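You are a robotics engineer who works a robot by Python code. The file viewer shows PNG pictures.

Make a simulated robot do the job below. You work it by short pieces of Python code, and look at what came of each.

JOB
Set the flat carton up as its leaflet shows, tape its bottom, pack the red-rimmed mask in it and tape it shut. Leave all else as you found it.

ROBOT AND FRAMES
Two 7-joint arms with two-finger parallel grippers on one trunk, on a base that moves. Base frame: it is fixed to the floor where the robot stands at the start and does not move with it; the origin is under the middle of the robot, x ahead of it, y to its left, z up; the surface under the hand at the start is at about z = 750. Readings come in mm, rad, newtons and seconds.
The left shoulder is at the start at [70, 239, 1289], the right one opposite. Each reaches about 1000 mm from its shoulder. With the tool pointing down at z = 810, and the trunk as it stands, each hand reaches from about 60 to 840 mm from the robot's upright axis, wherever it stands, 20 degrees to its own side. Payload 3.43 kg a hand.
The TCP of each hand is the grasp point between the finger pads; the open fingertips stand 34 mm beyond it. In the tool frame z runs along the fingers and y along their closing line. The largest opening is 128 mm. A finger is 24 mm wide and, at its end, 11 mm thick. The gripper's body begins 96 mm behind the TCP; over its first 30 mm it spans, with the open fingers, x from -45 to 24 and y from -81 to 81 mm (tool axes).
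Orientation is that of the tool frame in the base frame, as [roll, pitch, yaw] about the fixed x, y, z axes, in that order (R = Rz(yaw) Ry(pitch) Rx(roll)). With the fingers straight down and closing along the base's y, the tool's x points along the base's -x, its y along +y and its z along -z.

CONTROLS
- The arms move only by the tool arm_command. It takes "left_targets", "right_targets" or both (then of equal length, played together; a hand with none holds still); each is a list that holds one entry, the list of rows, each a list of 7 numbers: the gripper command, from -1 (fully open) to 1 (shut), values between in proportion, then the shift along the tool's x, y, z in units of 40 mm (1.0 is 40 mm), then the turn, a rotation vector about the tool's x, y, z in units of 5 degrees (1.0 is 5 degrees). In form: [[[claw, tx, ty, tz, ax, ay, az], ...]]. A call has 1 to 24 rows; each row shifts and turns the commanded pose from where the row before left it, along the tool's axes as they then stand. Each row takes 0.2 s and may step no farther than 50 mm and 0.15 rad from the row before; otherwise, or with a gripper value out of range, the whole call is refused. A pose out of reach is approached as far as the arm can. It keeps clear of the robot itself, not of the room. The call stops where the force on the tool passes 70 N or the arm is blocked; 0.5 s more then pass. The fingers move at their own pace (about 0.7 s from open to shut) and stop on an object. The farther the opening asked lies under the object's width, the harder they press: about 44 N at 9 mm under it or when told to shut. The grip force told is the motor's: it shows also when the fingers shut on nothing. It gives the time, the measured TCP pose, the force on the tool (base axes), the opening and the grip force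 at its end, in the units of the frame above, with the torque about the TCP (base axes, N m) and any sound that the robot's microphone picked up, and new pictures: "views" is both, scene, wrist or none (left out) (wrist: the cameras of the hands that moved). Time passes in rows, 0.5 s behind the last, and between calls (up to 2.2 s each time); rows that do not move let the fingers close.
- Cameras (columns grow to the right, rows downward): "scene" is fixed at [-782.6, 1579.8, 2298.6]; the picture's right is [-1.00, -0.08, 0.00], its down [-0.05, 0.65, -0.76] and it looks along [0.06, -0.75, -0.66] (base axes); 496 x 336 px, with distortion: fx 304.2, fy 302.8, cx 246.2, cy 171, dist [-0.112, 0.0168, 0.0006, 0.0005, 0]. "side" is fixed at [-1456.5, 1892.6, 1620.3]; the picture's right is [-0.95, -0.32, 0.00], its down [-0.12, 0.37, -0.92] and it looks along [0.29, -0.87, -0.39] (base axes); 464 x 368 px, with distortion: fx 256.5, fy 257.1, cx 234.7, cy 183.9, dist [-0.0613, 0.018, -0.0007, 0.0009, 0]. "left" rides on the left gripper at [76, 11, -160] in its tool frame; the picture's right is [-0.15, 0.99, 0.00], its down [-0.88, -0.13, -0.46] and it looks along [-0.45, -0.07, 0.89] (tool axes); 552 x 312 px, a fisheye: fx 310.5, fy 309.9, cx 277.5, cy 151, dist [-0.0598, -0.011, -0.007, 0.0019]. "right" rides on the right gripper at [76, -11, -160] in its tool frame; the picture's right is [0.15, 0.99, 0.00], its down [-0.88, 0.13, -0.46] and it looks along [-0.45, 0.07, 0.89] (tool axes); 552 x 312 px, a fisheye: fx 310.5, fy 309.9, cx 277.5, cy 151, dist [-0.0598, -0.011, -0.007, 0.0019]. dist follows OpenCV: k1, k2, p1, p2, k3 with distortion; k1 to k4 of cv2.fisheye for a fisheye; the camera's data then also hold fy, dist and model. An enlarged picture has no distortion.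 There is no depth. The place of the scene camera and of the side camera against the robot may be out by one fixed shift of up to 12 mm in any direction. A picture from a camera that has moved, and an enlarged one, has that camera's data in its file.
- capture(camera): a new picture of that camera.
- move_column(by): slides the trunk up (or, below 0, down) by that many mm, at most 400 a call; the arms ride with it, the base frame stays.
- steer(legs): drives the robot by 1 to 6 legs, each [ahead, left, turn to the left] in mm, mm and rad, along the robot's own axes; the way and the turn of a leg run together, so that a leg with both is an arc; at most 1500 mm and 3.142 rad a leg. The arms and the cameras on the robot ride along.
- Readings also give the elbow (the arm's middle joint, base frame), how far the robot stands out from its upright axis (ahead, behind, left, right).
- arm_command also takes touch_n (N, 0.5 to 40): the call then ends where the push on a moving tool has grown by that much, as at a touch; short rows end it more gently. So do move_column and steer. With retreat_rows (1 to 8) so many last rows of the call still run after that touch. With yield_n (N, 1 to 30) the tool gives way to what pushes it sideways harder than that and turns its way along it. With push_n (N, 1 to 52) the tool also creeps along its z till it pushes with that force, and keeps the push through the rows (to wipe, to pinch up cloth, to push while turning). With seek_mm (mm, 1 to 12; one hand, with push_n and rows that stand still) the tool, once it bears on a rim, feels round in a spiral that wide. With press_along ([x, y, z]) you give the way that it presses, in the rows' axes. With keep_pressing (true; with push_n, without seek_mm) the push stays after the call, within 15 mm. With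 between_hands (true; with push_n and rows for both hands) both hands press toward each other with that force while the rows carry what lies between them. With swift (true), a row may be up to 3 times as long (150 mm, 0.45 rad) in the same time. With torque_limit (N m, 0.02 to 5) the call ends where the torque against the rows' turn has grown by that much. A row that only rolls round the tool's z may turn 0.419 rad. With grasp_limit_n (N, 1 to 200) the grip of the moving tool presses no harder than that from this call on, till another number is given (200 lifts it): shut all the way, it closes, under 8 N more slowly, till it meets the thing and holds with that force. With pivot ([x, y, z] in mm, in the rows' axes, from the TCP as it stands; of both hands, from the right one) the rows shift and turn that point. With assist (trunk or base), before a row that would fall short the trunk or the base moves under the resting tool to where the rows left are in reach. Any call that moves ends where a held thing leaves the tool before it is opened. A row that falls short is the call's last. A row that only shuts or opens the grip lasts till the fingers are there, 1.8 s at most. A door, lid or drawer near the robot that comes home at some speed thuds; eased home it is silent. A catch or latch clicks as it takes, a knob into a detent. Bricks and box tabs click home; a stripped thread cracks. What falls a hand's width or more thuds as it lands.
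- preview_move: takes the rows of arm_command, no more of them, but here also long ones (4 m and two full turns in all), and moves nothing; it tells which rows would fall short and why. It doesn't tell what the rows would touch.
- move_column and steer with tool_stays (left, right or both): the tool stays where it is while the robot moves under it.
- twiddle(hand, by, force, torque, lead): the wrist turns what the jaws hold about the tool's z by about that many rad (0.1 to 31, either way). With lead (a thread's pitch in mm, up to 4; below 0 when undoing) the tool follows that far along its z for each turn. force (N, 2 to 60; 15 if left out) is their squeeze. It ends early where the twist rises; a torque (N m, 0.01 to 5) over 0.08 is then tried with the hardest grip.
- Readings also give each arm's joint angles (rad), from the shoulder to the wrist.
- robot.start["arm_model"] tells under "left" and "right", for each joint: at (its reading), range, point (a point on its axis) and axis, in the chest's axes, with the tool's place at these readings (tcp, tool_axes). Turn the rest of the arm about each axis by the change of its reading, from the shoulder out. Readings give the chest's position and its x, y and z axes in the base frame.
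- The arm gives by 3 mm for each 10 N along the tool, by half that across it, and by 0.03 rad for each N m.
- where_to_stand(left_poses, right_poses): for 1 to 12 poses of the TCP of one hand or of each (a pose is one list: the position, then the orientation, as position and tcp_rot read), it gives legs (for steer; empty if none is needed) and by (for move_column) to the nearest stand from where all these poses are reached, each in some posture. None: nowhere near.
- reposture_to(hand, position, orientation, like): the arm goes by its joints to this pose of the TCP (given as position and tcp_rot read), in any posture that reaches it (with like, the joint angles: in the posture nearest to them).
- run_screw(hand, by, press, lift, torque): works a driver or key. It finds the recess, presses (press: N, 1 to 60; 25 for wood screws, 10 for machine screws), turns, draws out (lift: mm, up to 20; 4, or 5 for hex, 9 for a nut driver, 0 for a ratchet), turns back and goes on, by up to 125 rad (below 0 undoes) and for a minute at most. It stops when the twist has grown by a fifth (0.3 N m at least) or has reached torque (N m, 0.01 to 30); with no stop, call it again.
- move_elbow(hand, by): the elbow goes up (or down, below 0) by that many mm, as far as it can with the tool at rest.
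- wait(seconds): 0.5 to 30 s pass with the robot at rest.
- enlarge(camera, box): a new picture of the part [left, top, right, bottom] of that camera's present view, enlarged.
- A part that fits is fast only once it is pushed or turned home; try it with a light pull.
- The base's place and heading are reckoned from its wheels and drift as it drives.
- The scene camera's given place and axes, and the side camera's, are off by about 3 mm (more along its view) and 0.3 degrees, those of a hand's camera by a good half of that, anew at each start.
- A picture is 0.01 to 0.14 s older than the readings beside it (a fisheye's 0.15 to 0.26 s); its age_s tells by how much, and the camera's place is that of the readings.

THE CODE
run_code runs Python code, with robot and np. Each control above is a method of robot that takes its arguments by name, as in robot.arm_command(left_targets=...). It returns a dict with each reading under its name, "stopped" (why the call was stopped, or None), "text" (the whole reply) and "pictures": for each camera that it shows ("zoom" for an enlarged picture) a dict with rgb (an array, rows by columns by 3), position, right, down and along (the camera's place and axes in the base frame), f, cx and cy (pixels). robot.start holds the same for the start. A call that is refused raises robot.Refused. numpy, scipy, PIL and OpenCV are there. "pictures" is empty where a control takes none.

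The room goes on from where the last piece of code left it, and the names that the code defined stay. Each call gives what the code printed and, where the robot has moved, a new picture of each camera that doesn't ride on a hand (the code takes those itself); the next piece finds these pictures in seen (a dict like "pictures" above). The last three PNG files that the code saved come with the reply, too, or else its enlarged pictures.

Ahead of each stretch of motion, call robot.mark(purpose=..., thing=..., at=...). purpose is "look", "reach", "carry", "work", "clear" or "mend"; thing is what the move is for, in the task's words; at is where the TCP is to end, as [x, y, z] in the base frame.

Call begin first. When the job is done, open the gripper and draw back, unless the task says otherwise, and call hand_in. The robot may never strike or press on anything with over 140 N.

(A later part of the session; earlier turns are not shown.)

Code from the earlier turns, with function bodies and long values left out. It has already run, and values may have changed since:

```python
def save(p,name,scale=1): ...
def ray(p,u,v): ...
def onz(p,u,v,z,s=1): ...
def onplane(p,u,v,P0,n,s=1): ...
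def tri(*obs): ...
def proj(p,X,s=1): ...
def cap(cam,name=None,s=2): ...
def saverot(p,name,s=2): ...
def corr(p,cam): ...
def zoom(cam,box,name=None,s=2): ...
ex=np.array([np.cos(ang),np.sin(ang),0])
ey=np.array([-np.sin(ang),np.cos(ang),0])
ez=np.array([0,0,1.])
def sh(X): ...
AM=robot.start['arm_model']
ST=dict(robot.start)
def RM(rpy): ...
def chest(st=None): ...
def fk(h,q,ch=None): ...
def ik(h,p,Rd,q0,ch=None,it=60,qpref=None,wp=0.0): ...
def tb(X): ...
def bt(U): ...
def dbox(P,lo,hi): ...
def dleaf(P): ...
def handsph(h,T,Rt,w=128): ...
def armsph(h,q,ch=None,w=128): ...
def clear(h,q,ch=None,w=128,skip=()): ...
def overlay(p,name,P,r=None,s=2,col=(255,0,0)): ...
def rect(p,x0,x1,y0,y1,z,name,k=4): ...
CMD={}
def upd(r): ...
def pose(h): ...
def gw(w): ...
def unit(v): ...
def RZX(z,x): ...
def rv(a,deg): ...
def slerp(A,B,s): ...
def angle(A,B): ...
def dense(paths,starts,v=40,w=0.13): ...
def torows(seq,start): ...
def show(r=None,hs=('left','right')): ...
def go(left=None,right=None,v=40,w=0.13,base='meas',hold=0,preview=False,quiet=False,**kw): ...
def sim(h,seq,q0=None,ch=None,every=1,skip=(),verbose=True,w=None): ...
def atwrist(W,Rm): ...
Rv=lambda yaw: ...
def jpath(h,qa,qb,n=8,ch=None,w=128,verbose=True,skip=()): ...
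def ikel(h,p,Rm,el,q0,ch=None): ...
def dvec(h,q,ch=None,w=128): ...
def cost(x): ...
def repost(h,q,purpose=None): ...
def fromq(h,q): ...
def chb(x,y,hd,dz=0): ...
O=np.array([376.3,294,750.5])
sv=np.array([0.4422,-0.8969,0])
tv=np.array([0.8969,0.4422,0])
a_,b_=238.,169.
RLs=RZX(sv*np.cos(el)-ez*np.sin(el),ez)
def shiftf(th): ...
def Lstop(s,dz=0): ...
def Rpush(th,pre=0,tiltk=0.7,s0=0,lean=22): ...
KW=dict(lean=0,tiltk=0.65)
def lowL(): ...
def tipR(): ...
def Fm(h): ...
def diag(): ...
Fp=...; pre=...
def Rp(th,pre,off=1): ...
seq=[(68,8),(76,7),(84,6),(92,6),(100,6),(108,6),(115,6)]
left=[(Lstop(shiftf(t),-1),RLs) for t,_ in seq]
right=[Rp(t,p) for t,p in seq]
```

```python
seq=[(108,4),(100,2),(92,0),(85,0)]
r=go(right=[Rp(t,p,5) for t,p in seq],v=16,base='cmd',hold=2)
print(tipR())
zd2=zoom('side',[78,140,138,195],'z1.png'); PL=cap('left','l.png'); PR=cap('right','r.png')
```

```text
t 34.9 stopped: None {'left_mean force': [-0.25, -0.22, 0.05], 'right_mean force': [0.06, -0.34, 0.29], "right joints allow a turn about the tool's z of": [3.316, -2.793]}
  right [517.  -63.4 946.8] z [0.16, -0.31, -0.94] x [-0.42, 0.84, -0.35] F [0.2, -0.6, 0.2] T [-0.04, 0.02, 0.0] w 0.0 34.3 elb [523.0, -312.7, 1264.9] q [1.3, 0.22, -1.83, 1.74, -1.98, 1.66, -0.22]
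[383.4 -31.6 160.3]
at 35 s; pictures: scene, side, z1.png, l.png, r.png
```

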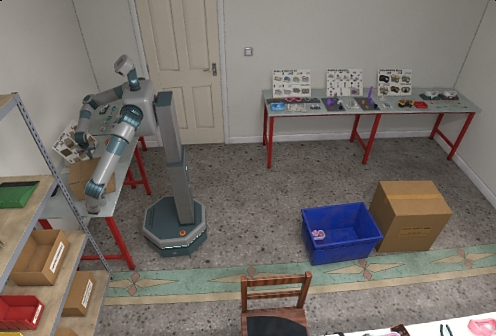

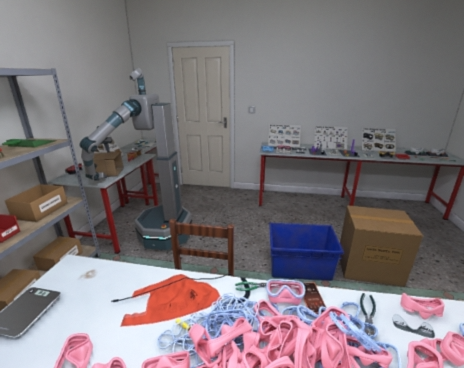

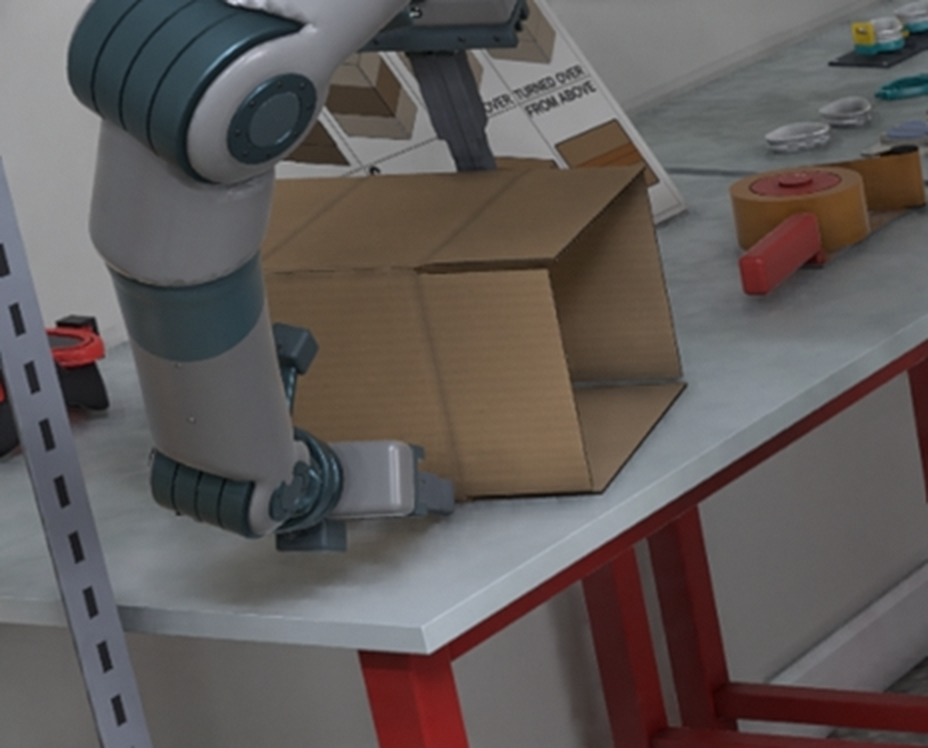

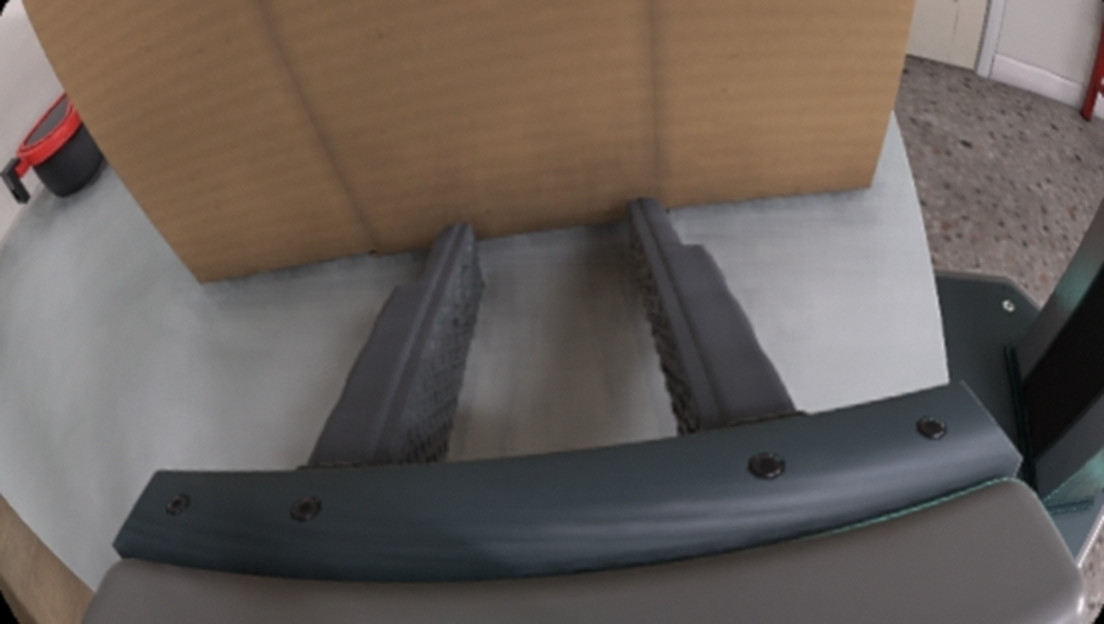

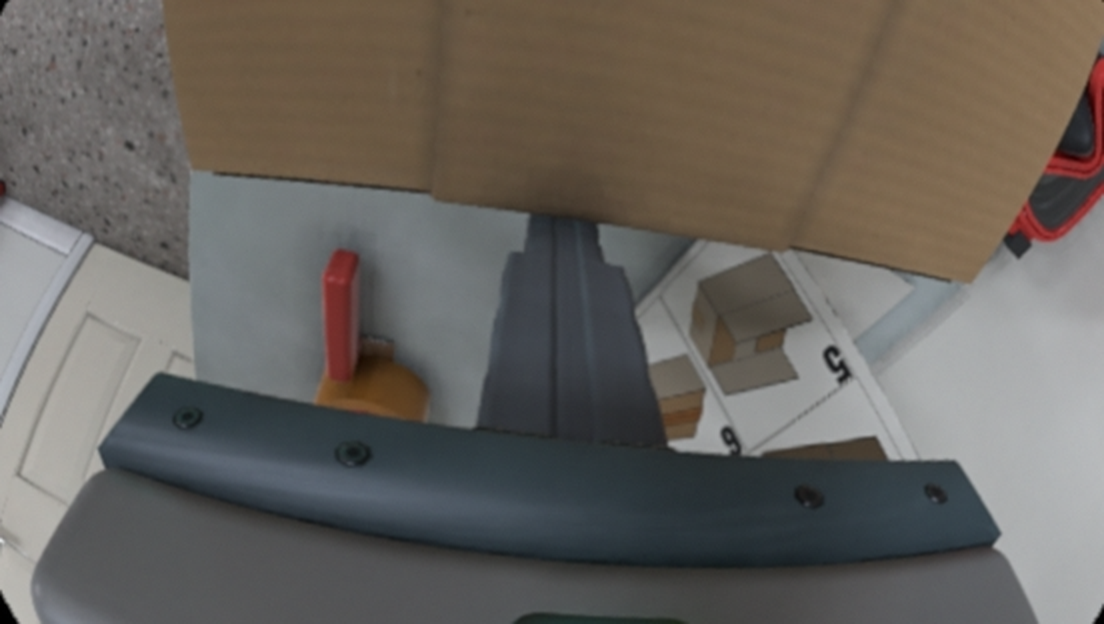

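```python
CB=np.stack([sv,tv,ez],1)
def cf(X): return (np.array(X)-O)@CB
bl=[onz(PL,201,283,751,2),onz(PL,872,187,751,2)]; print([cf(b) for b in bl])
tn=cf(bl[1])[1]
for n,uv in dict(BL=(591,492),TL=(548,269),TR=(641,166),BR=(683,381)).items(): print(n,cf(onplane(zd2,*uv,bl[1],tv,2)), cf(onplane(zd2,*uv,bl[0]-tv*278,tv,2)))
for uv in((432,197),(790,250),(190,170),(970,281)): print(cf(onz(PR,*uv,750+171,2)))
zr=zoom('right',[230,80,330,135],'z1.png'); zq=zoom('scene',[60,150,130,215],'z2.png')
```

```text
[array([145. , 132.1,   0.5]), array([ 145.7, -159.5,    0.5])]
BL [ 110.6 -159.5   17.2] [ 151.4 -145.9    2.4]
TL [ 110.5 -159.5  179. ] [ 151.3 -145.9  167. ]
TR [ 346.6 -159.5  185.6] [ 391.5 -145.9  173.7]
BR [ 354.7 -159.5   14.7] [ 399.7 -145.9   -0.2]
[377.4 -71.5 170.5]
[377.1  46.9 170.5]
[ 375.  -160.9  170.5]
[374.  133.6 170.5]
at 35 s; pictures: z1.png, z2.png
```

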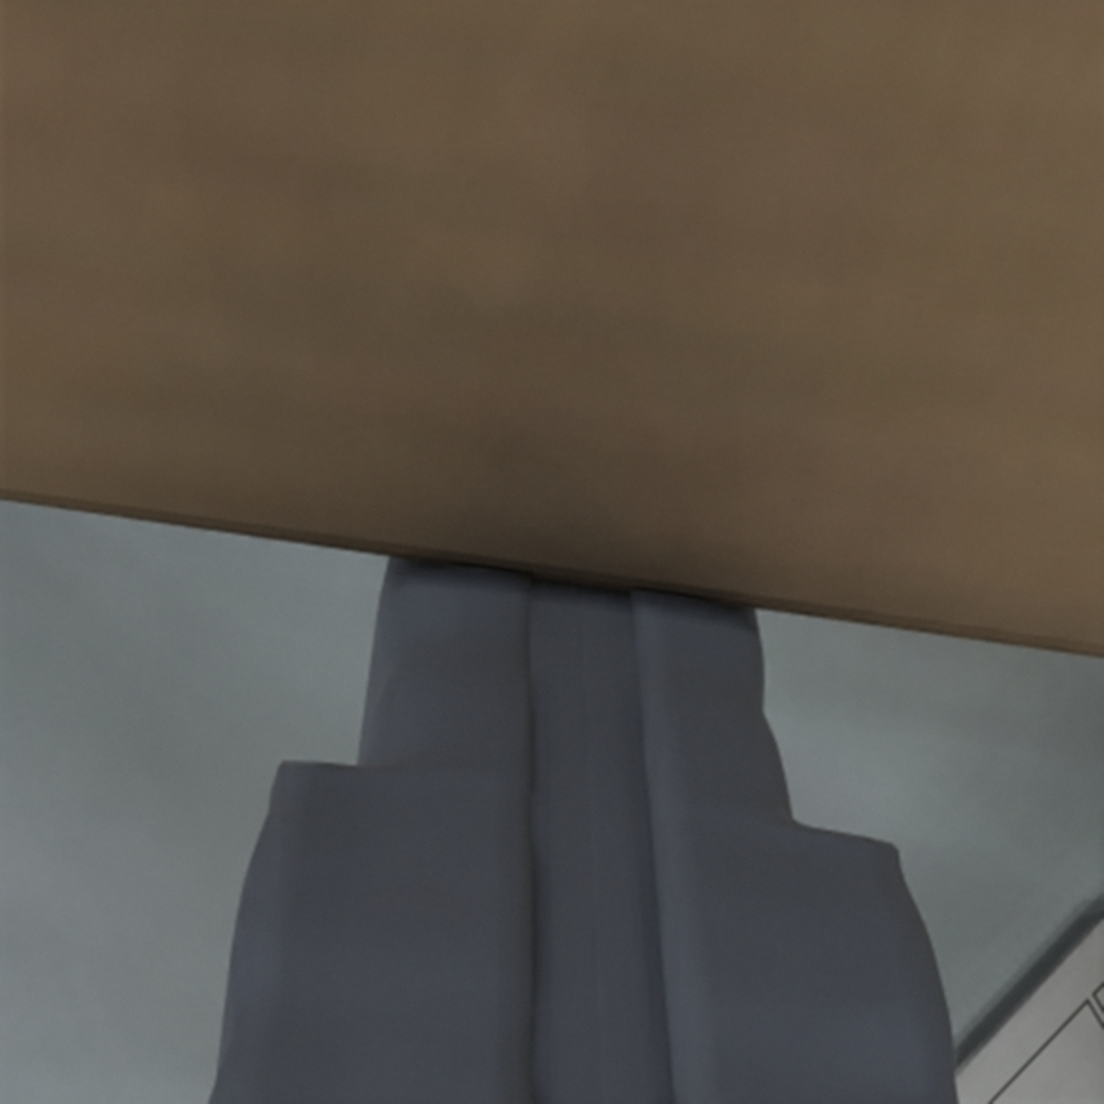

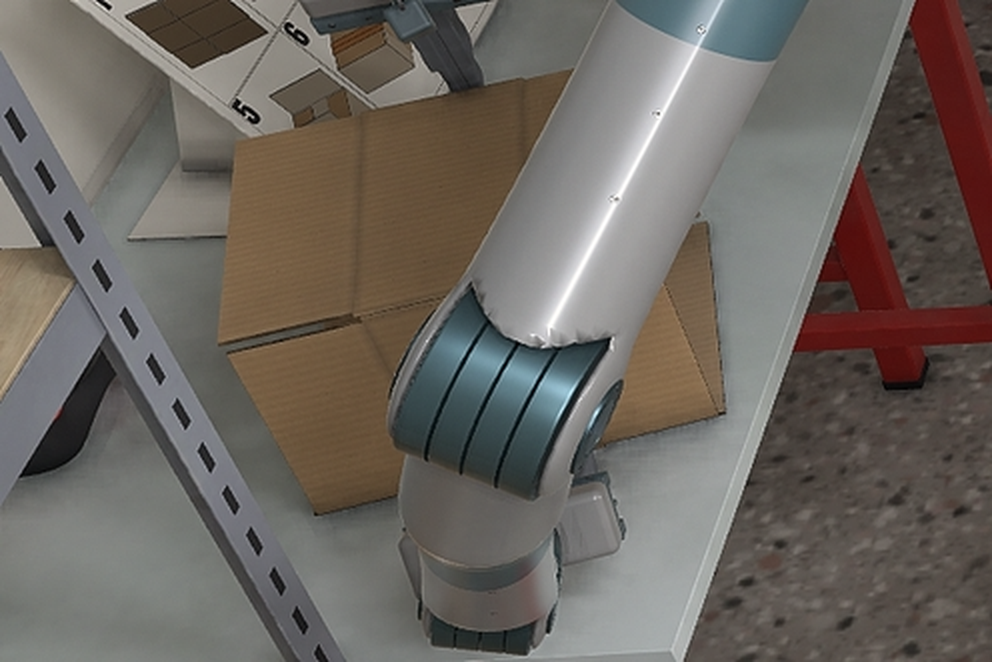

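```python
r=go(right=[Rp(78,0,6),Rp(70,0,4)],v=14,base='cmd',hold=3)
print(tipR())
zd2=zoom('side',[78,140,138,195],'z1.png'); PL=cap('left','l.png'); PR=cap('right','r.png')
```

```text
t 36.2 stopped: None {'left_mean force': [0.27, 0.08, 0.12], 'right_mean force': [0.1, -0.32, 0.47], "right joints allow a turn about the tool's z of": [3.491, -2.793]}
  right [530.5 -79.  937.9] z [0.13, -0.26, -0.96] x [-0.43, 0.86, -0.29] F [0.9, -0.8, 0.8] T [-0.06, 0.0, 0.02] w 0.0 34.5 elb [519.5, -343.0, 1264.9] q [1.29, 0.3, -1.82, 1.75, -1.99, 1.59, -0.28]
[401.1 -26.6 151.4]
at 36 s; pictures: scene, side, z1.png, l.png, r.png
```

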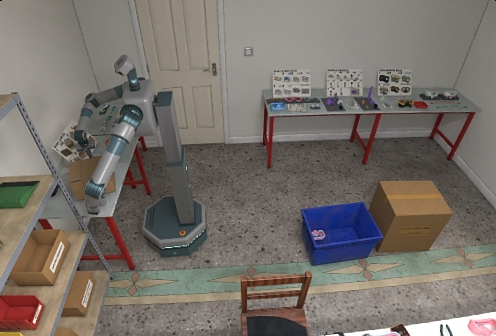

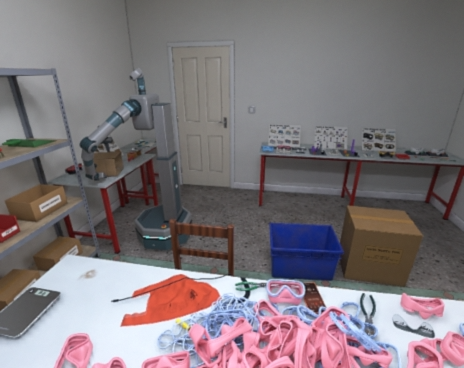

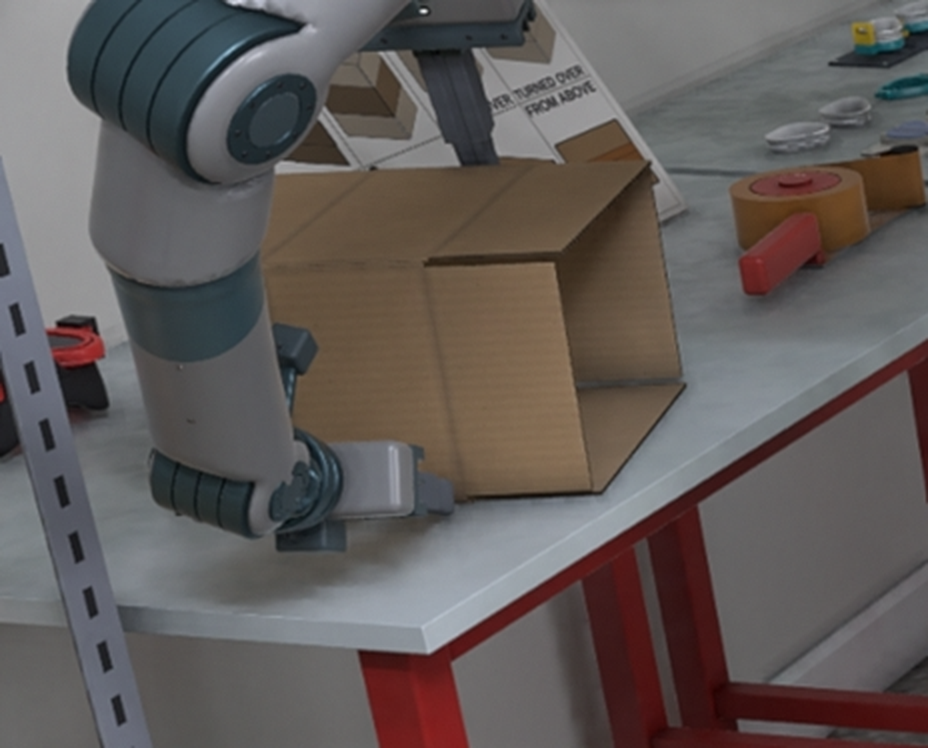

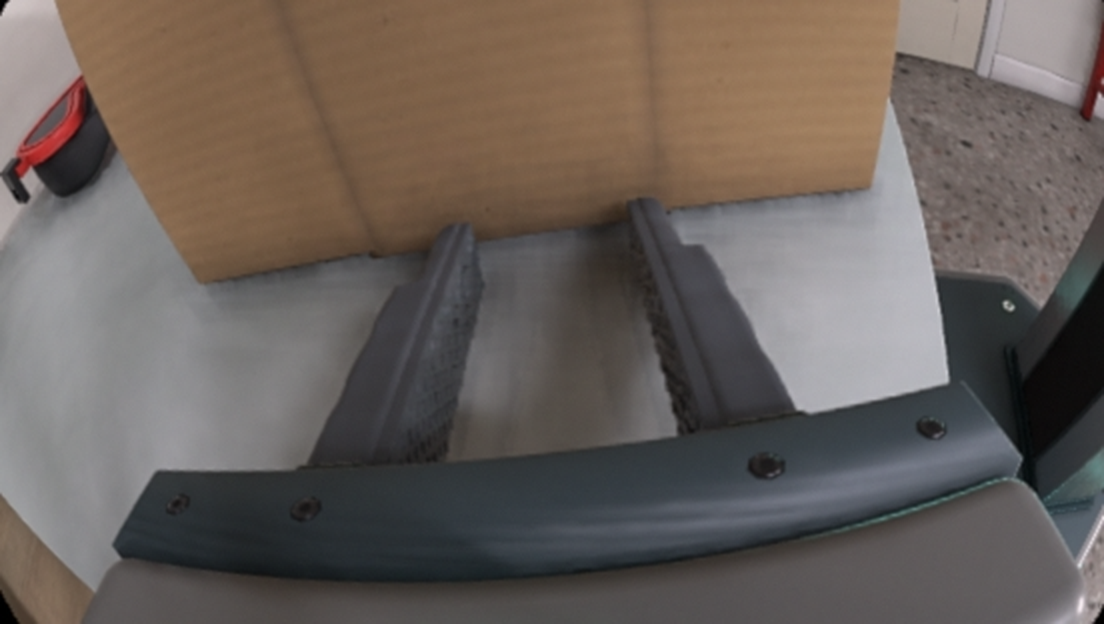

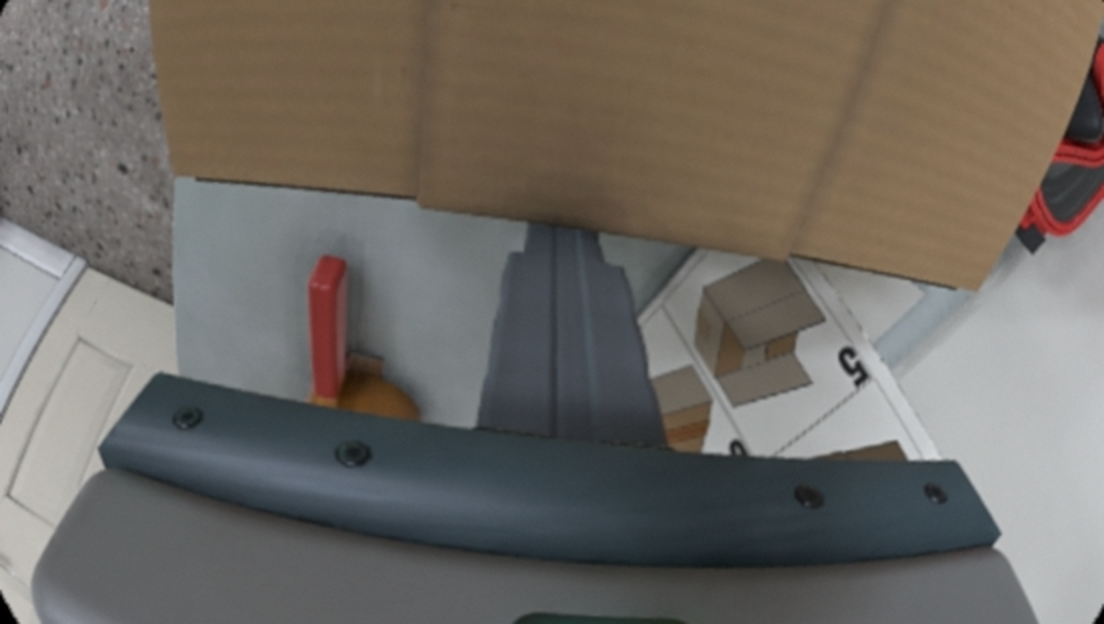

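```python
def Rq(th,off=6,sc=379,tiltk=0.65):
    t=np.radians(th); F=O+sv*(sc+171*np.cos(t))+tv*(-27)+ez*(171*np.sin(t)+1)
    al=np.arctan2(b_*np.sin(t),a_+b_*np.cos(t)); al=(al-np.radians(1.7))*tiltk
    if th>115: al=max(al,np.radians(th-90-3)) 
    Rm=RZX(sv*np.sin(al)-ez*np.cos(al),-sv)
    return (F-Rm@np.array([12,0,27.-off]),Rm)
print(CMD['right'][0],Rq(84)[0])
r=go(right=[Rq(76),Rq(68)],v=14,base='cmd',hold=3)
print(tipR())
zd2=zoom('side',[78,140,138,195],'z1.png'); PR=cap('right','r.png')
```

```text
[529.6 -78.3 935.8] [529.3 -77.4 945.4]
t 37.7 stopped: None {'left_mean force': [-0.07, -0.28, -0.25], 'right_mean force': [0.62, -0.36, -0.25], "right joints allow a turn about the tool's z of": [3.665, -2.793]}
  right [ 552.8 -121.1  935.9] z [0.13, -0.25, -0.96] x [-0.43, 0.86, -0.28] F [0.6, -0.6, 0.5] T [-0.02, 0.01, -0.01] w 0.0 34.2 elb [519.5, -386.8, 1270.6] q [1.3, 0.39, -1.83, 1.78, -2.01, 1.55, -0.34]
[448.5 -25.1 149.4]
at 38 s; pictures: scene, side, z1.png, r.png
```

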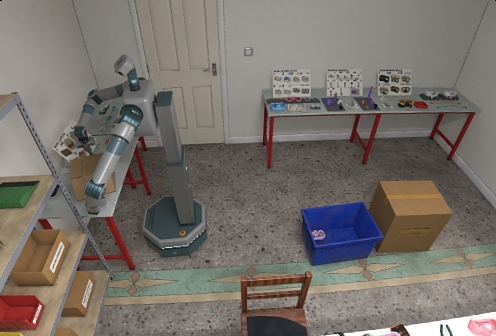

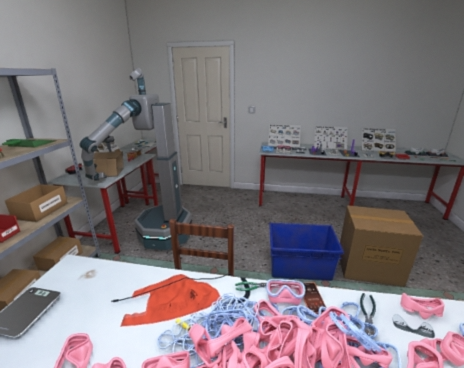

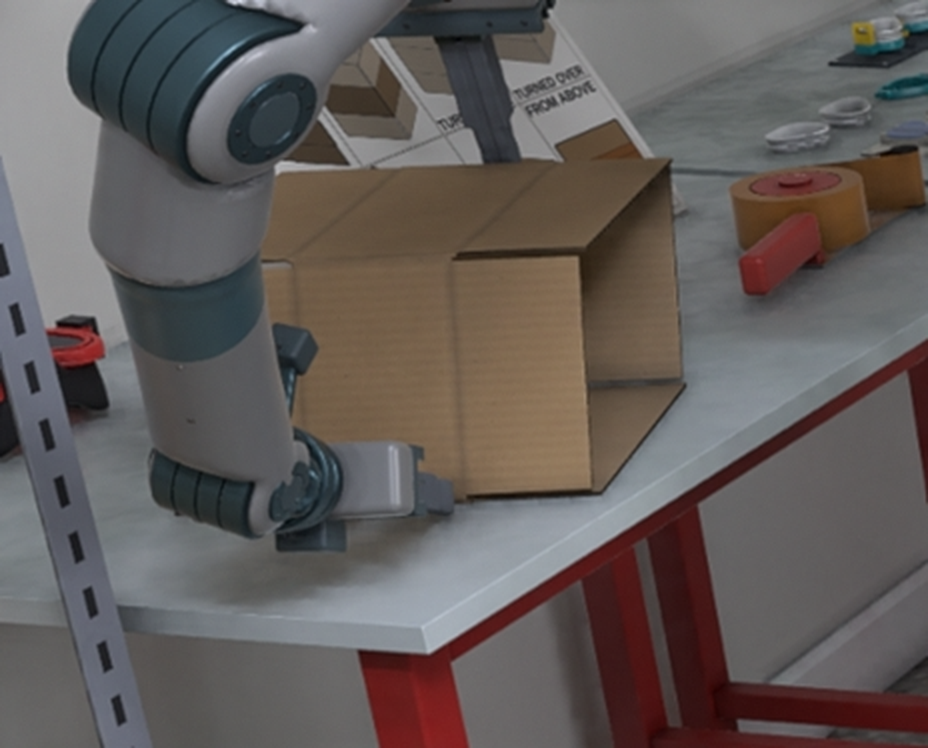

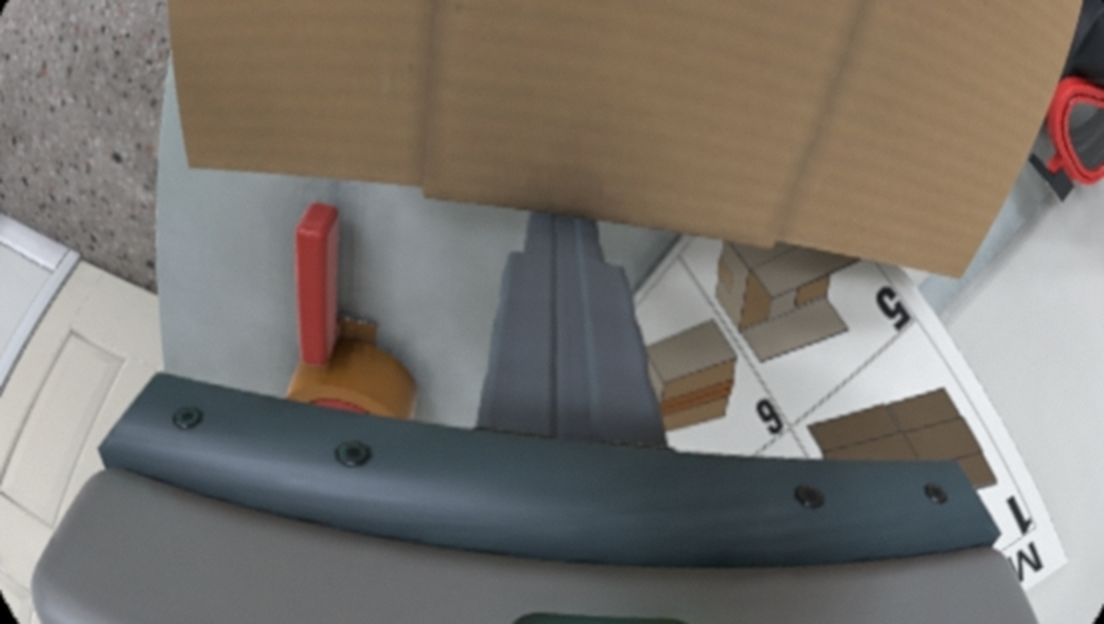

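```python
def Rq(th,sc=381,r=153):
    t=np.radians(th); al=np.radians(np.interp(th,[68,112,152],[16,22,18]))
    Rm=RZX(sv*np.sin(al)-ez*np.cos(al),-sv)
    if th<=108: 
        F=O+sv*(sc+171*np.cos(t))+tv*(-22)+ez*(171*np.sin(t)+1); return (F-Rm@np.array([12,0,18.]),Rm)
    F=O+sv*(sc+r*np.cos(t))+tv*(-22)+ez*(r*np.sin(t)+1); return (F-Rm@np.array([12,0,34.]),Rm)
def cb(s,t,z): return O+sv*s+tv*t+ez*z
ths=[78,88,98,108,118,126,135,144,152]
right=[Rq(t) for t in ths]
pl=CMD['left'][0]
left=[None]*6+[(pl-sv*25+ez*3,RLs),(pl-sv*55+ez*8,RLs),(pl-sv*85-tv*10+ez*15,RLs)]
D=go(left=left,right=right,v=25,base='cmd',preview=True)
QR=sim('right',D['right'],every=4,skip=('table',)); QL=sim('left',D['left'],every=20,skip=('table',))
Rpin=RZX(tv,sv)
l2=[(cb(20,-170,70),slerp(RLs,Rpin,.3),gw(60)),(cb(130,-240,140),slerp(RLs,Rpin,.7)),(cb(262,-215,169),Rpin),(cb(262,-69,169),Rpin)]
D2=dense({'left':l2},{'left':D['left'][-1][:2]})['left']; QL2=sim('left',D2,QL[-1],every=2,skip=('table',))
```

```text
17 rows: every row is in reach
0 [ 546.9 -107.5  936.6] err 0 0.00 elb [ 518.8 -366.6 1267.8] [1.3, 0.35, -1.82, 1.74, -1.99, 1.56, -0.34] [('leaf', (169, 52)), ('wall', (297, 78)), ('post', (356, 83))]
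4 [523.5 -54.2 942.6] err 0 0.00 elb [ 517.8 -306.3 1262.9] [1.3, 0.21, -1.82, 1.68, -1.97, 1.63, -0.26] [('leaf', (189, 52)), ('post', (295, 83)), ('post2', (295, 83))]
8 [498.2  -3.  928.9] err 0 0.00 elb [ 504.4 -246.  1247.6] [1.26, 0.07, -1.83, 1.58, -1.97, 1.67, -0.22] [('leaf', (212, 52)), ('post', (239, 83)), ('post2', (239, 83))]
12 [477.1  39.7 895.7] err 0 0.00 elb [ 484.3 -207.5 1223.1] [1.2, -0.03, -1.84, 1.46, -2.0, 1.62, -0.22] [('post', (201, 83)), ('post2', (201, 83)), ('board', (219, 83))]
16 [465.7  62.9 859.4] err 0 0.00 elb [ 466.2 -187.4 1200.4] [1.14, -0.09, -1.86, 1.35, -2.03, 1.56, -0.25] [('post', (183, 83)), ('post2', (183, 83)), ('board', (207, 21))]
0 [390.4 198.9 776.7] err 0 0.00 elb [ 138.7  478.8 1162.8] [0.76, 0.88, -1.88, 1.36, 0.28, 0.62, -2.7] [('post', (43, 54)), ('post2', (43, 54)), ('low', (44, 54))]
16 [343.8 270.8 791.7] err 0 0.00 elb [ 101.   507.7 1192.1] [0.75, 1.0, -1.91, 1.35, 0.25, 0.76, -2.71] [('post2', (56, 56)), ('post', (58, 56)), ('low', (64, 54))]
0 [321.6 256.8 797.5] err 0 0.00 elb [  66.   519.  1200.8] [0.67, 1.08, -1.82, 1.53, 0.32, 0.56, -2.89] [('post', (90, 56)), ('post2', (90, 56)), ('low', (101, 54))]
2 [277.1 228.8 809. ] err 0 0.00 elb [ -54.1  506.3 1177.9] [-0.0, 1.13, -1.07, 1.82, 0.08, 0.2, -2.98] [('post', (160, 54)), ('post2', (160, 54)), ('low', (174, 54))]
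4 [232.7 200.9 820.5] err 0 0.00 elb [-162.9  452.4 1151.7] [-0.52, 0.98, -0.56, 2.01, -0.27, -0.05, -2.98] [('post', (221, 36)), ('post2', (221, 36)), ('low', (223, 36))]
6 [228.  157.7 843.8] err 0 0.00 elb [-217.5  383.9 1117.8] [-0.66, 0.78, -0.5, 2.16, -0.62, -0.32, -2.98] [('post', (254, 36)), ('post2', (254, 36)), ('low', (261, 36))]
8 [223.2 114.5 867.2] err 0 0.00 elb [-250.4  307.3 1089.1] [-0.71, 0.58, -0.57, 2.22, -1.01, -0.54, -2.98] [('post', (291, 36)), ('post2', (291, 36)), ('low', (304, 36))]
10 [218.5  71.3 890.5] err 0 0.00 elb [-276.3  212.1 1073.3] [-0.76, 0.36, -0.63, 2.18, -1.43, -0.65, -2.97] [('post', (331, 36)), ('post2', (331, 36)), ('low', (352, 36))]
12 [250.8  28.3 902.1] err 0 0.00 elb [-251.4  131.6 1043.7] [-0.7, 0.17, -0.7, 2.04, -1.74, -0.76, -2.96] [('post', (356, 36)), ('post2', (356, 36)), ('low', (382, 36))]
14 [283.2 -14.6 913.7] err 0 0.00 elb [-207.    71.6 1019.7] [-0.6, 0.01, -0.77, 1.85, -2.0, -0.94, -2.93] [('leaf', (376, 53)), ('post', (388, 36)), ('post2', (388, 36))]
16 [332.1 -19.9 919.5] err 0 0.00 elb [-159.6   46.9 1000.6] [-0.5, -0.07, -0.74, 1.75, -2.06, -0.98, -2.96] [('leaf', (332, 53)), ('post', (383, 36)), ('post2', (383, 36))]
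18 [397.5  12.4 919.5] err 0 0.00 elb [-120.5   32.9  989.1] [-0.42, -0.13, -0.6, 1.74, -2.02, -0.82, -2.98] [('leaf', (284, 53)), ('post', (343, 36)), ('post2', (343, 36))]
19 [430.3  28.5 919.5] err 0 0.00 elb [-98.4  21.1 985.8] [-0.38, -0.17, -0.51, 1.72, -2.02, -0.73, -2.98] [('leaf', (264, 53)), ('post', (327, 36)), ('post2', (327, 36))]
at 38 s; pictures: scene, side
```

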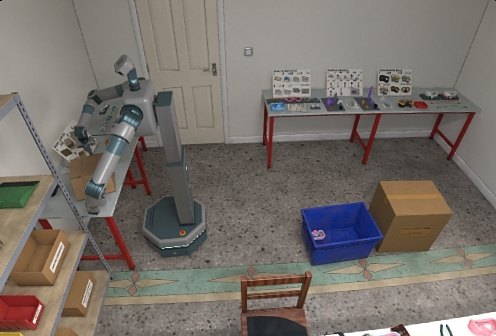

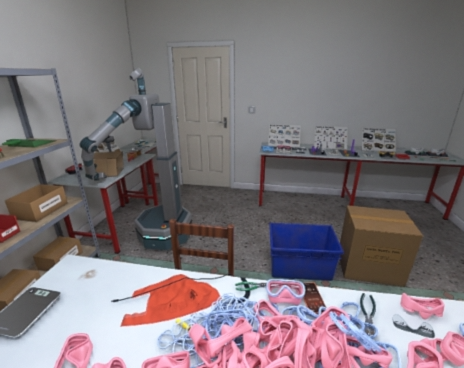

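```python
robot.mark(purpose='work',thing='carton: bend the tube past square so that it stays open',at=Rq(152)[0].tolist())
r=go(left=left,right=right,v=25,base='cmd',hold=2)
print(tipR())
zd2=zoom('side',[78,140,138,195],'z1.png'); PL=cap('left','l.png'); PR=cap('right','r.png')
```

```text
t 41.8 stopped: None {'left_mean force': [-1.37, 2.81, -2.99], 'right_mean force': [2.77, -6.03, 6.73], "left joints allow a turn about the tool's z of": [1.047, -6.109], "right joints allow a turn about the tool's z of": [3.665, -2.793]}
  left [340.7 271.7 792.7] z [0.4, -0.81, -0.43] x [0.19, -0.39, 0.9] F [-1.6, 2.1, -2.1] T [0.06, 0.01, -0.04] w 50.0 0.0 elb [95.7, 509.7, 1196.8] q [0.74, 1.02, -1.9, 1.38, 0.24, 0.74, -2.72]
  right [465.6  59.8 865.1] z [0.14, -0.28, -0.95] x [-0.42, 0.85, -0.31] F [3.2, -6.2, 7.2] T [-0.23, -0.08, 0.01] w 0.0 34.0 elb [472.3, -192.8, 1201.7] q [1.15, -0.08, -1.87, 1.39, -2.04, 1.57, -0.22]
[248.8 -23.2  78.6]
at 42 s; pictures: scene, side, z1.png, l.png, r.png
```

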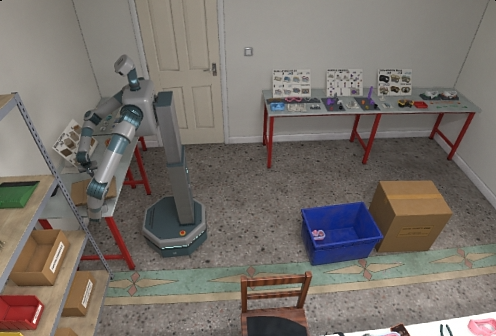

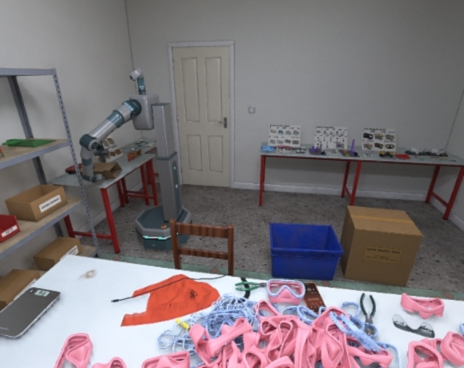

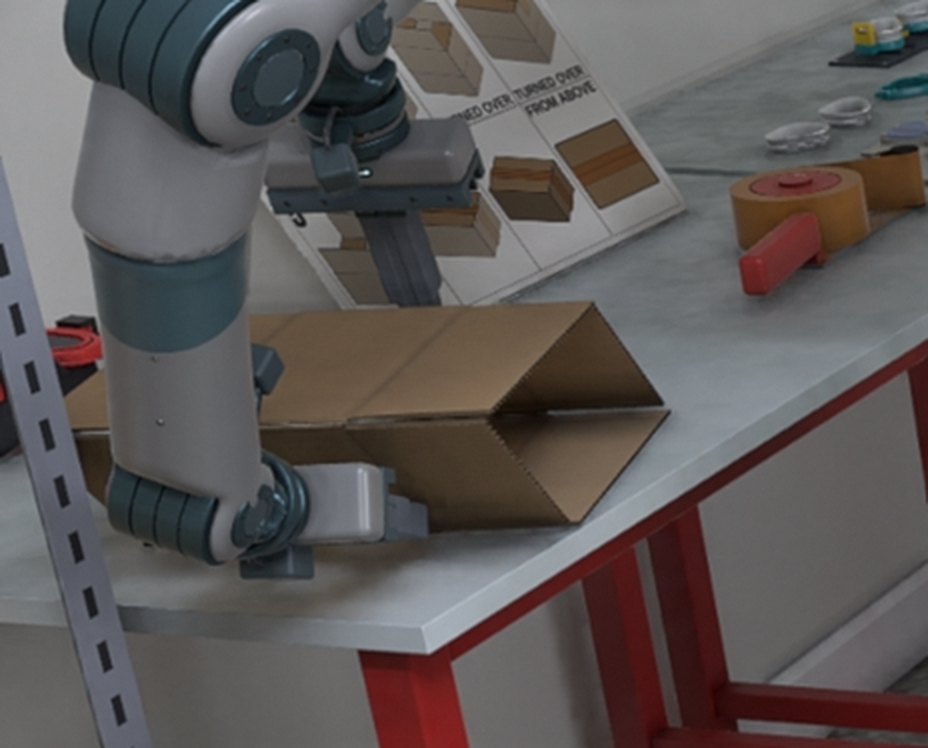

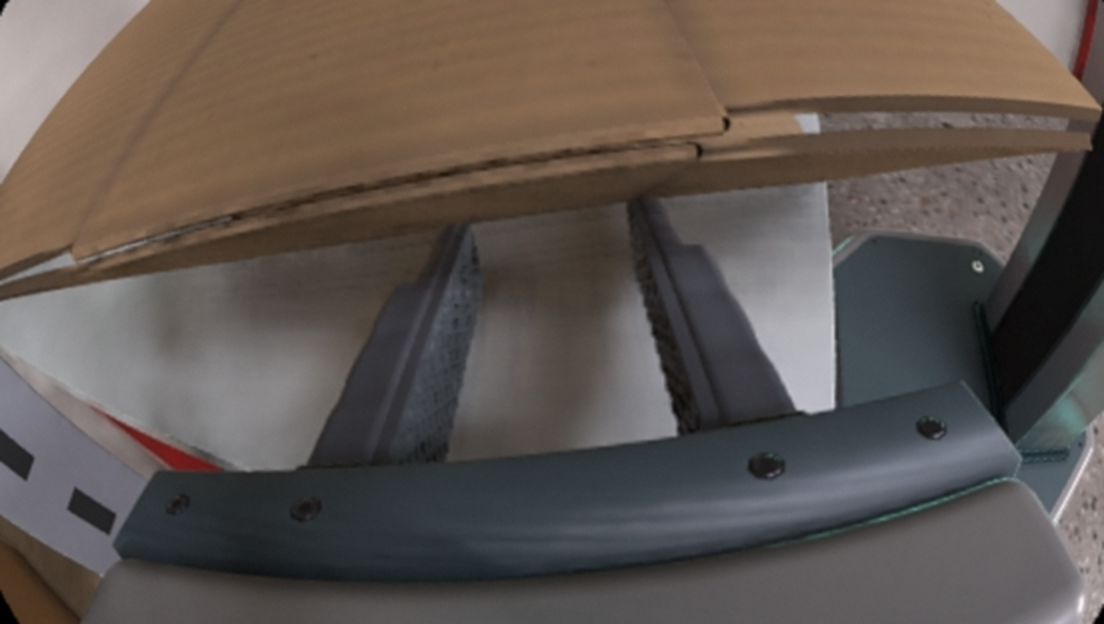

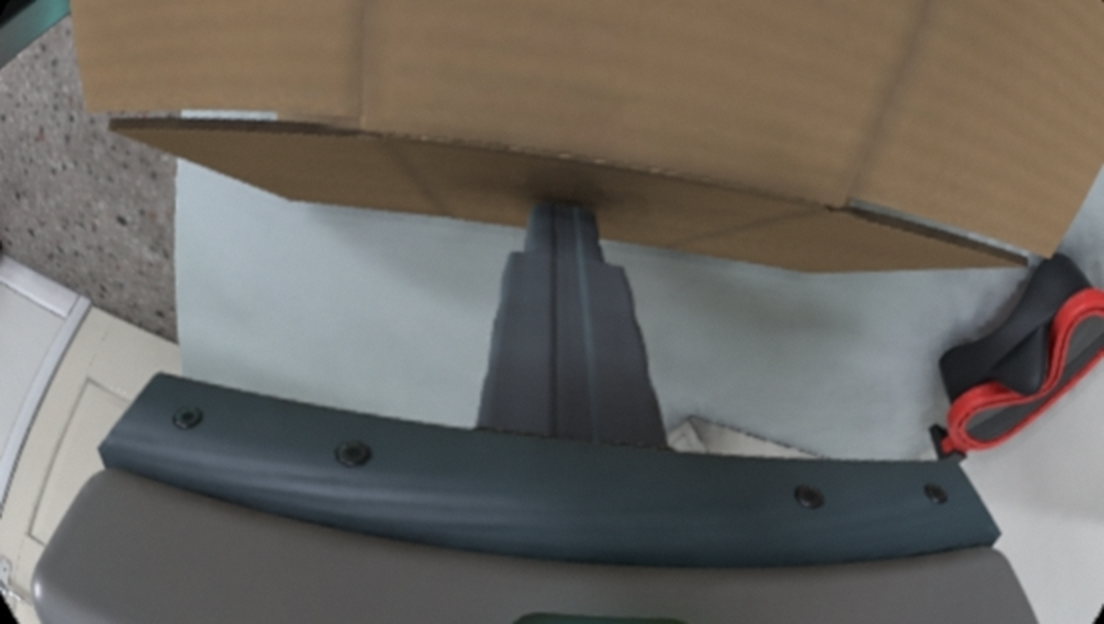

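```python
print([cf(onz(PR,*uv,754,2)) for uv in((290,200),(810,273))])
def side_section(p,pts,t):
    out={n:cf(onplane(p,*uv,cb(0,t,0),tv,2)) for n,uv in pts.items()}; 
    for n,v in out.items(): print(n,v)
    d=out['TL']-out['BL']; e=out['TR']-out['BR']; print('theta',np.degrees(np.arctan2(d[2],d[0])),np.degrees(np.arctan2(e[2],e[0])),np.hypot(d[0],d[2]))
side_section(zd2,dict(BL=(574,522),TL=(489,417),TR=(592,303),BR=(666,407)),-147)
print('TRcorner', tri((PR,110,122,2),(zd2,592,303,2))[0], cf(tri((PR,110,122,2),(zd2,592,303,2))[0]))
print('TLcorner', cf(tri((PL,1090,143,2),(zd2,488,420,2))[0]), tri((PL,1090,143,2),(zd2,488,420,2))[1])
print(lowL())
```

```text
[array([ 317.8, -155. ,    3.5]), array([319.9, 123.4,   3.5])]
BL [ 103.2 -147.    -1.7]
TL [ -13.1 -147.   117.3]
TR [ 223.6 -147.   119.3]
BR [ 344.4 -147.    -2. ]
theta 134.36201239415942 134.8798088723352 166.3650319895074
TRcorner [327.6  46.4 875.1] [ 200.6 -153.2  124.6]
TLcorner [ -41.  -155.5  123.5] [1.203373057534157, 1.203373057534096]
[array([ 29.8, -13.7,  16.9]), array([ 29.8, -69.7,  16.7])]
at 42 s; pictures: none, as the robot has not moved
```

```python
def Rq2(th,r,sc=320):
    t=np.radians(th); al=np.radians(np.interp(th,[68,112,152],[16,20,18])); Rm=RZX(sv*np.sin(al)-ez*np.cos(al),-sv)
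    if th<=105: return (cb(sc+171*np.cos(t),-22,171*np.sin(t)+1)-Rm@np.array([12,0,18.]),Rm)
    return (cb(sc+r*np.cos(t),-22,r*np.sin(t)+1)-Rm@np.array([12,0,34.]),Rm)
r=go(right=[Rq2(126,118),Rq2(114,140),Rq2(102,150),Rq2(92,150),Rq2(83,150)],v=22,base='cmd',hold=3)
print(tipR())
zd2=zoom('side',[78,140,138,195],'z1.png'); PL=cap('left','l.png'); PR=cap('right','r.png')
```

```text
t 44.4 stopped: None {'left_mean force': [-0.35, -0.5, -0.13], 'right_mean force': [-0.17, -0.06, -0.15], "right joints allow a turn about the tool's z of": [3.491, -2.793]}
  right [510.5 -25.8 945.7] z [0.13, -0.26, -0.96] x [-0.43, 0.86, -0.29] F [0.8, -0.7, -0.2] T [-0.02, -0.01, 0.0] w 0.0 33.9 elb [517.0, -292.1, 1264.0] q [1.29, 0.18, -1.8, 1.7, -1.96, 1.62, -0.23]
[344.6 -21.  159.2]
at 44 s; pictures: scene, side, z1.png, l.png, r.png
```

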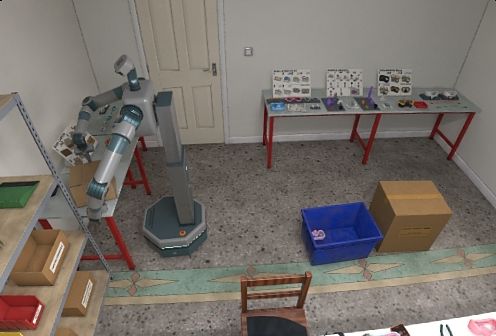

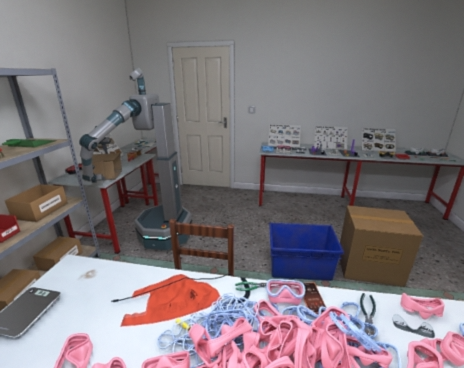

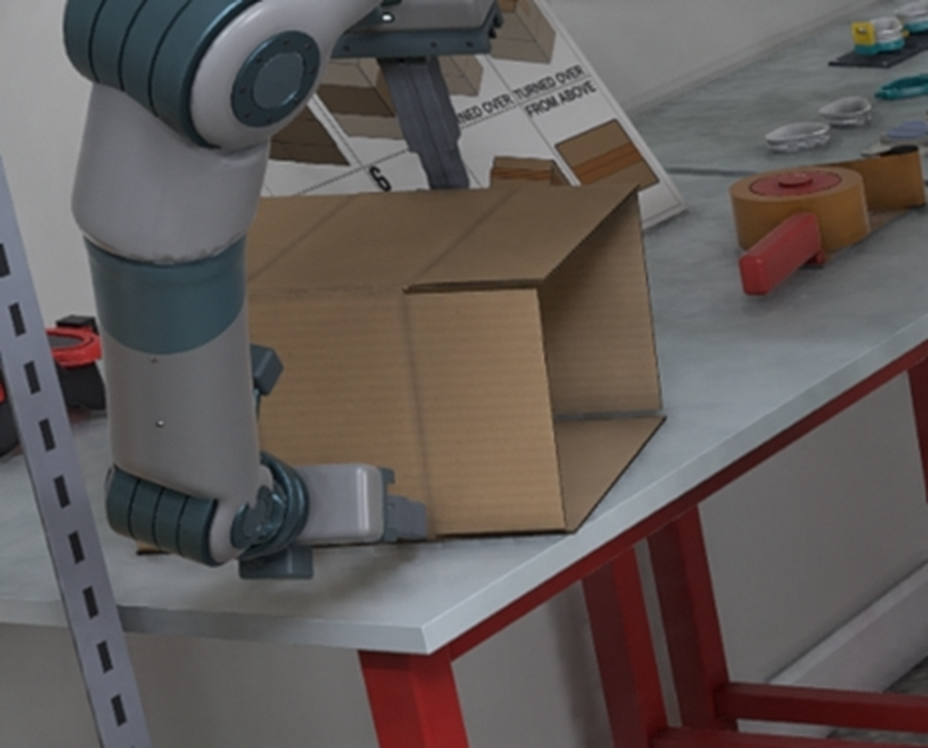

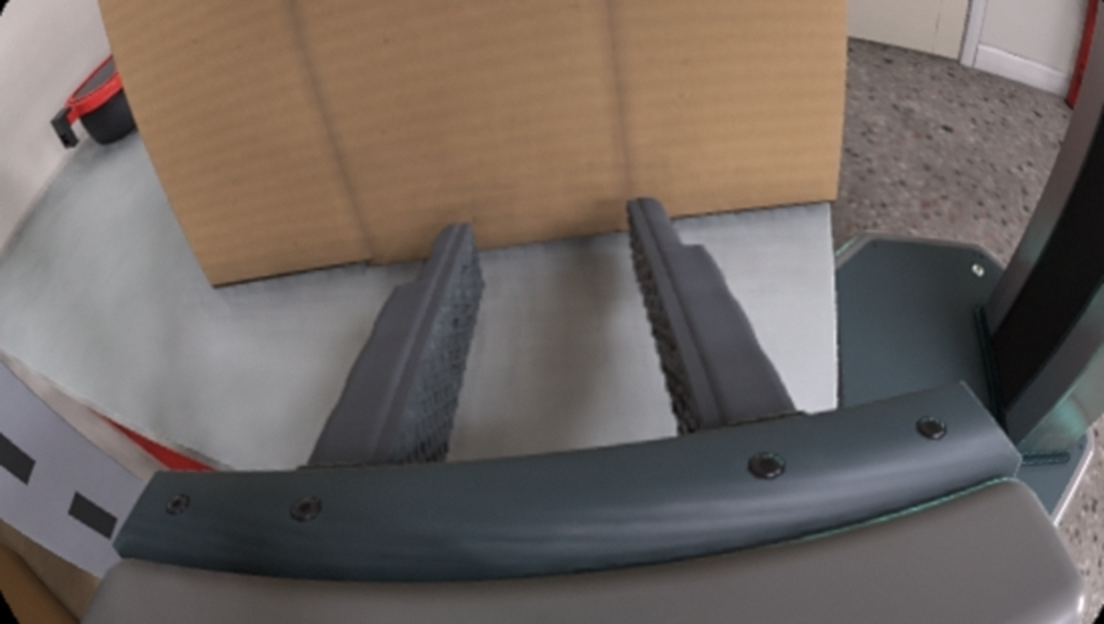

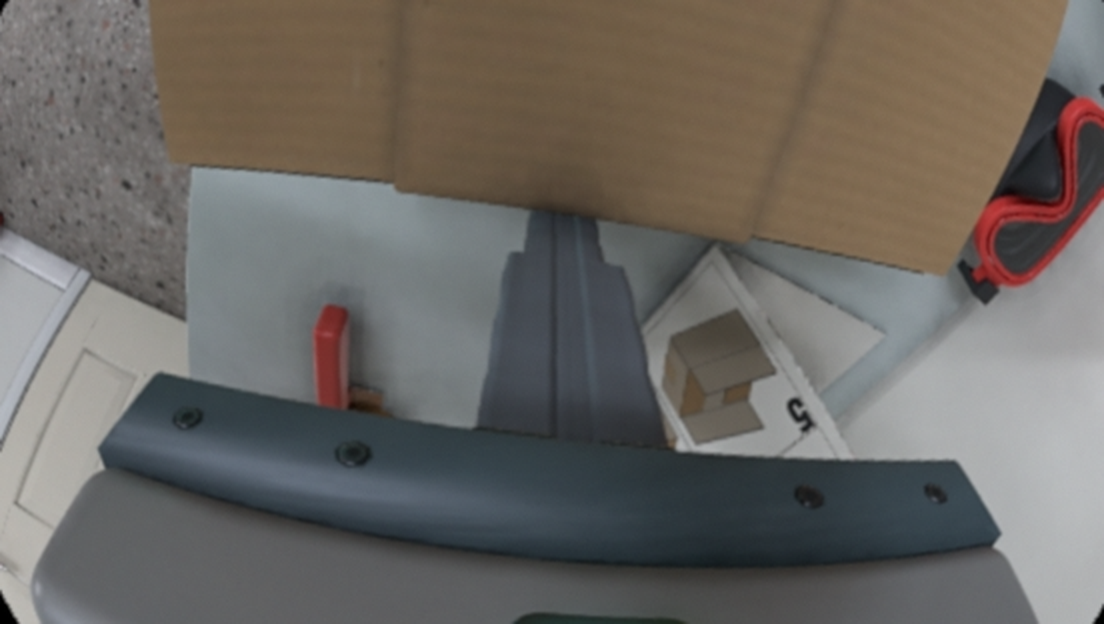

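```python
def postures(h,p,Rm,el,n=25,ch=None,seed=0):
    rg=np.array(AM[h]['range']); rs=np.random.RandomState(seed); out=[]
    for i in range(n):
        q=ikel(h,p,Rm,np.array(el,float),rs.uniform(rg[:,0],rg[:,1]),ch); T,Rt,pts,_=fk(h,q,ch)
        if np.linalg.norm(T-p)<3 and angle(Rt,Rm)<0.02 and not any(np.abs(q-o[0]).max()<0.3 for o in out): out.append((q,pts[3]))
    return out
pp=cb(223,-69,169)
for name,Rm in (('B',RZX(tv,sv)),('A',RZX(tv,-sv))):
    for q,e in postures('left',pp,Rm,[100,400,1100]): print(name,np.round(q,2).tolist(),e)
BC=bt([165,-320,0]); print(BC)
pf=BC+ey*83+ez*946
for name,Rm in (('B',RZX(-ez,ex)),('A',RZX(-ez,-ex))):
    for q,e in postures('left',pf,Rm,[200,450,1250],n=12): print('final',name,np.round(q,2).tolist(),e)
```

```text
B [-0.4, -0.09, -0.51, 1.78, -1.96, -0.73, -2.98] [-116.1   55.1  985.1]
B [0.41, 0.34, -1.7, 1.78, -1.15, -1.89, -2.96] [ 144.7  281.1 1005.9]
B [0.41, 0.34, -1.7, 1.78, 2.0, 1.89, 0.18] [ 144.7  281.2 1005.9]
A [0.41, 0.34, -1.7, 1.78, -1.15, -1.89, 0.18] [ 144.7  281.1 1005.9]
A [-0.4, -0.09, -0.51, 1.78, 1.18, 0.73, -2.98] [-116.1   55.2  985.1]
[453.2  29.7   0. ]
final B [1.08, 0.59, -1.53, 1.99, -2.04, 1.52, 1.34] [ 289.1  412.6 1212.2]
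final B [1.08, 0.59, -1.53, 1.99, 1.1, -1.53, -1.8] [ 289.2  412.5 1212.1]
final A [1.08, 0.59, -1.53, 1.99, -2.04, 1.52, -1.8] [ 289.2  412.5 1212.2]
final A [1.08, 0.59, -1.53, 1.99, 1.1, -1.53, 1.34] [ 289.3  412.4 1212.1]
at 44 s; pictures: none, as the robot has not moved
```

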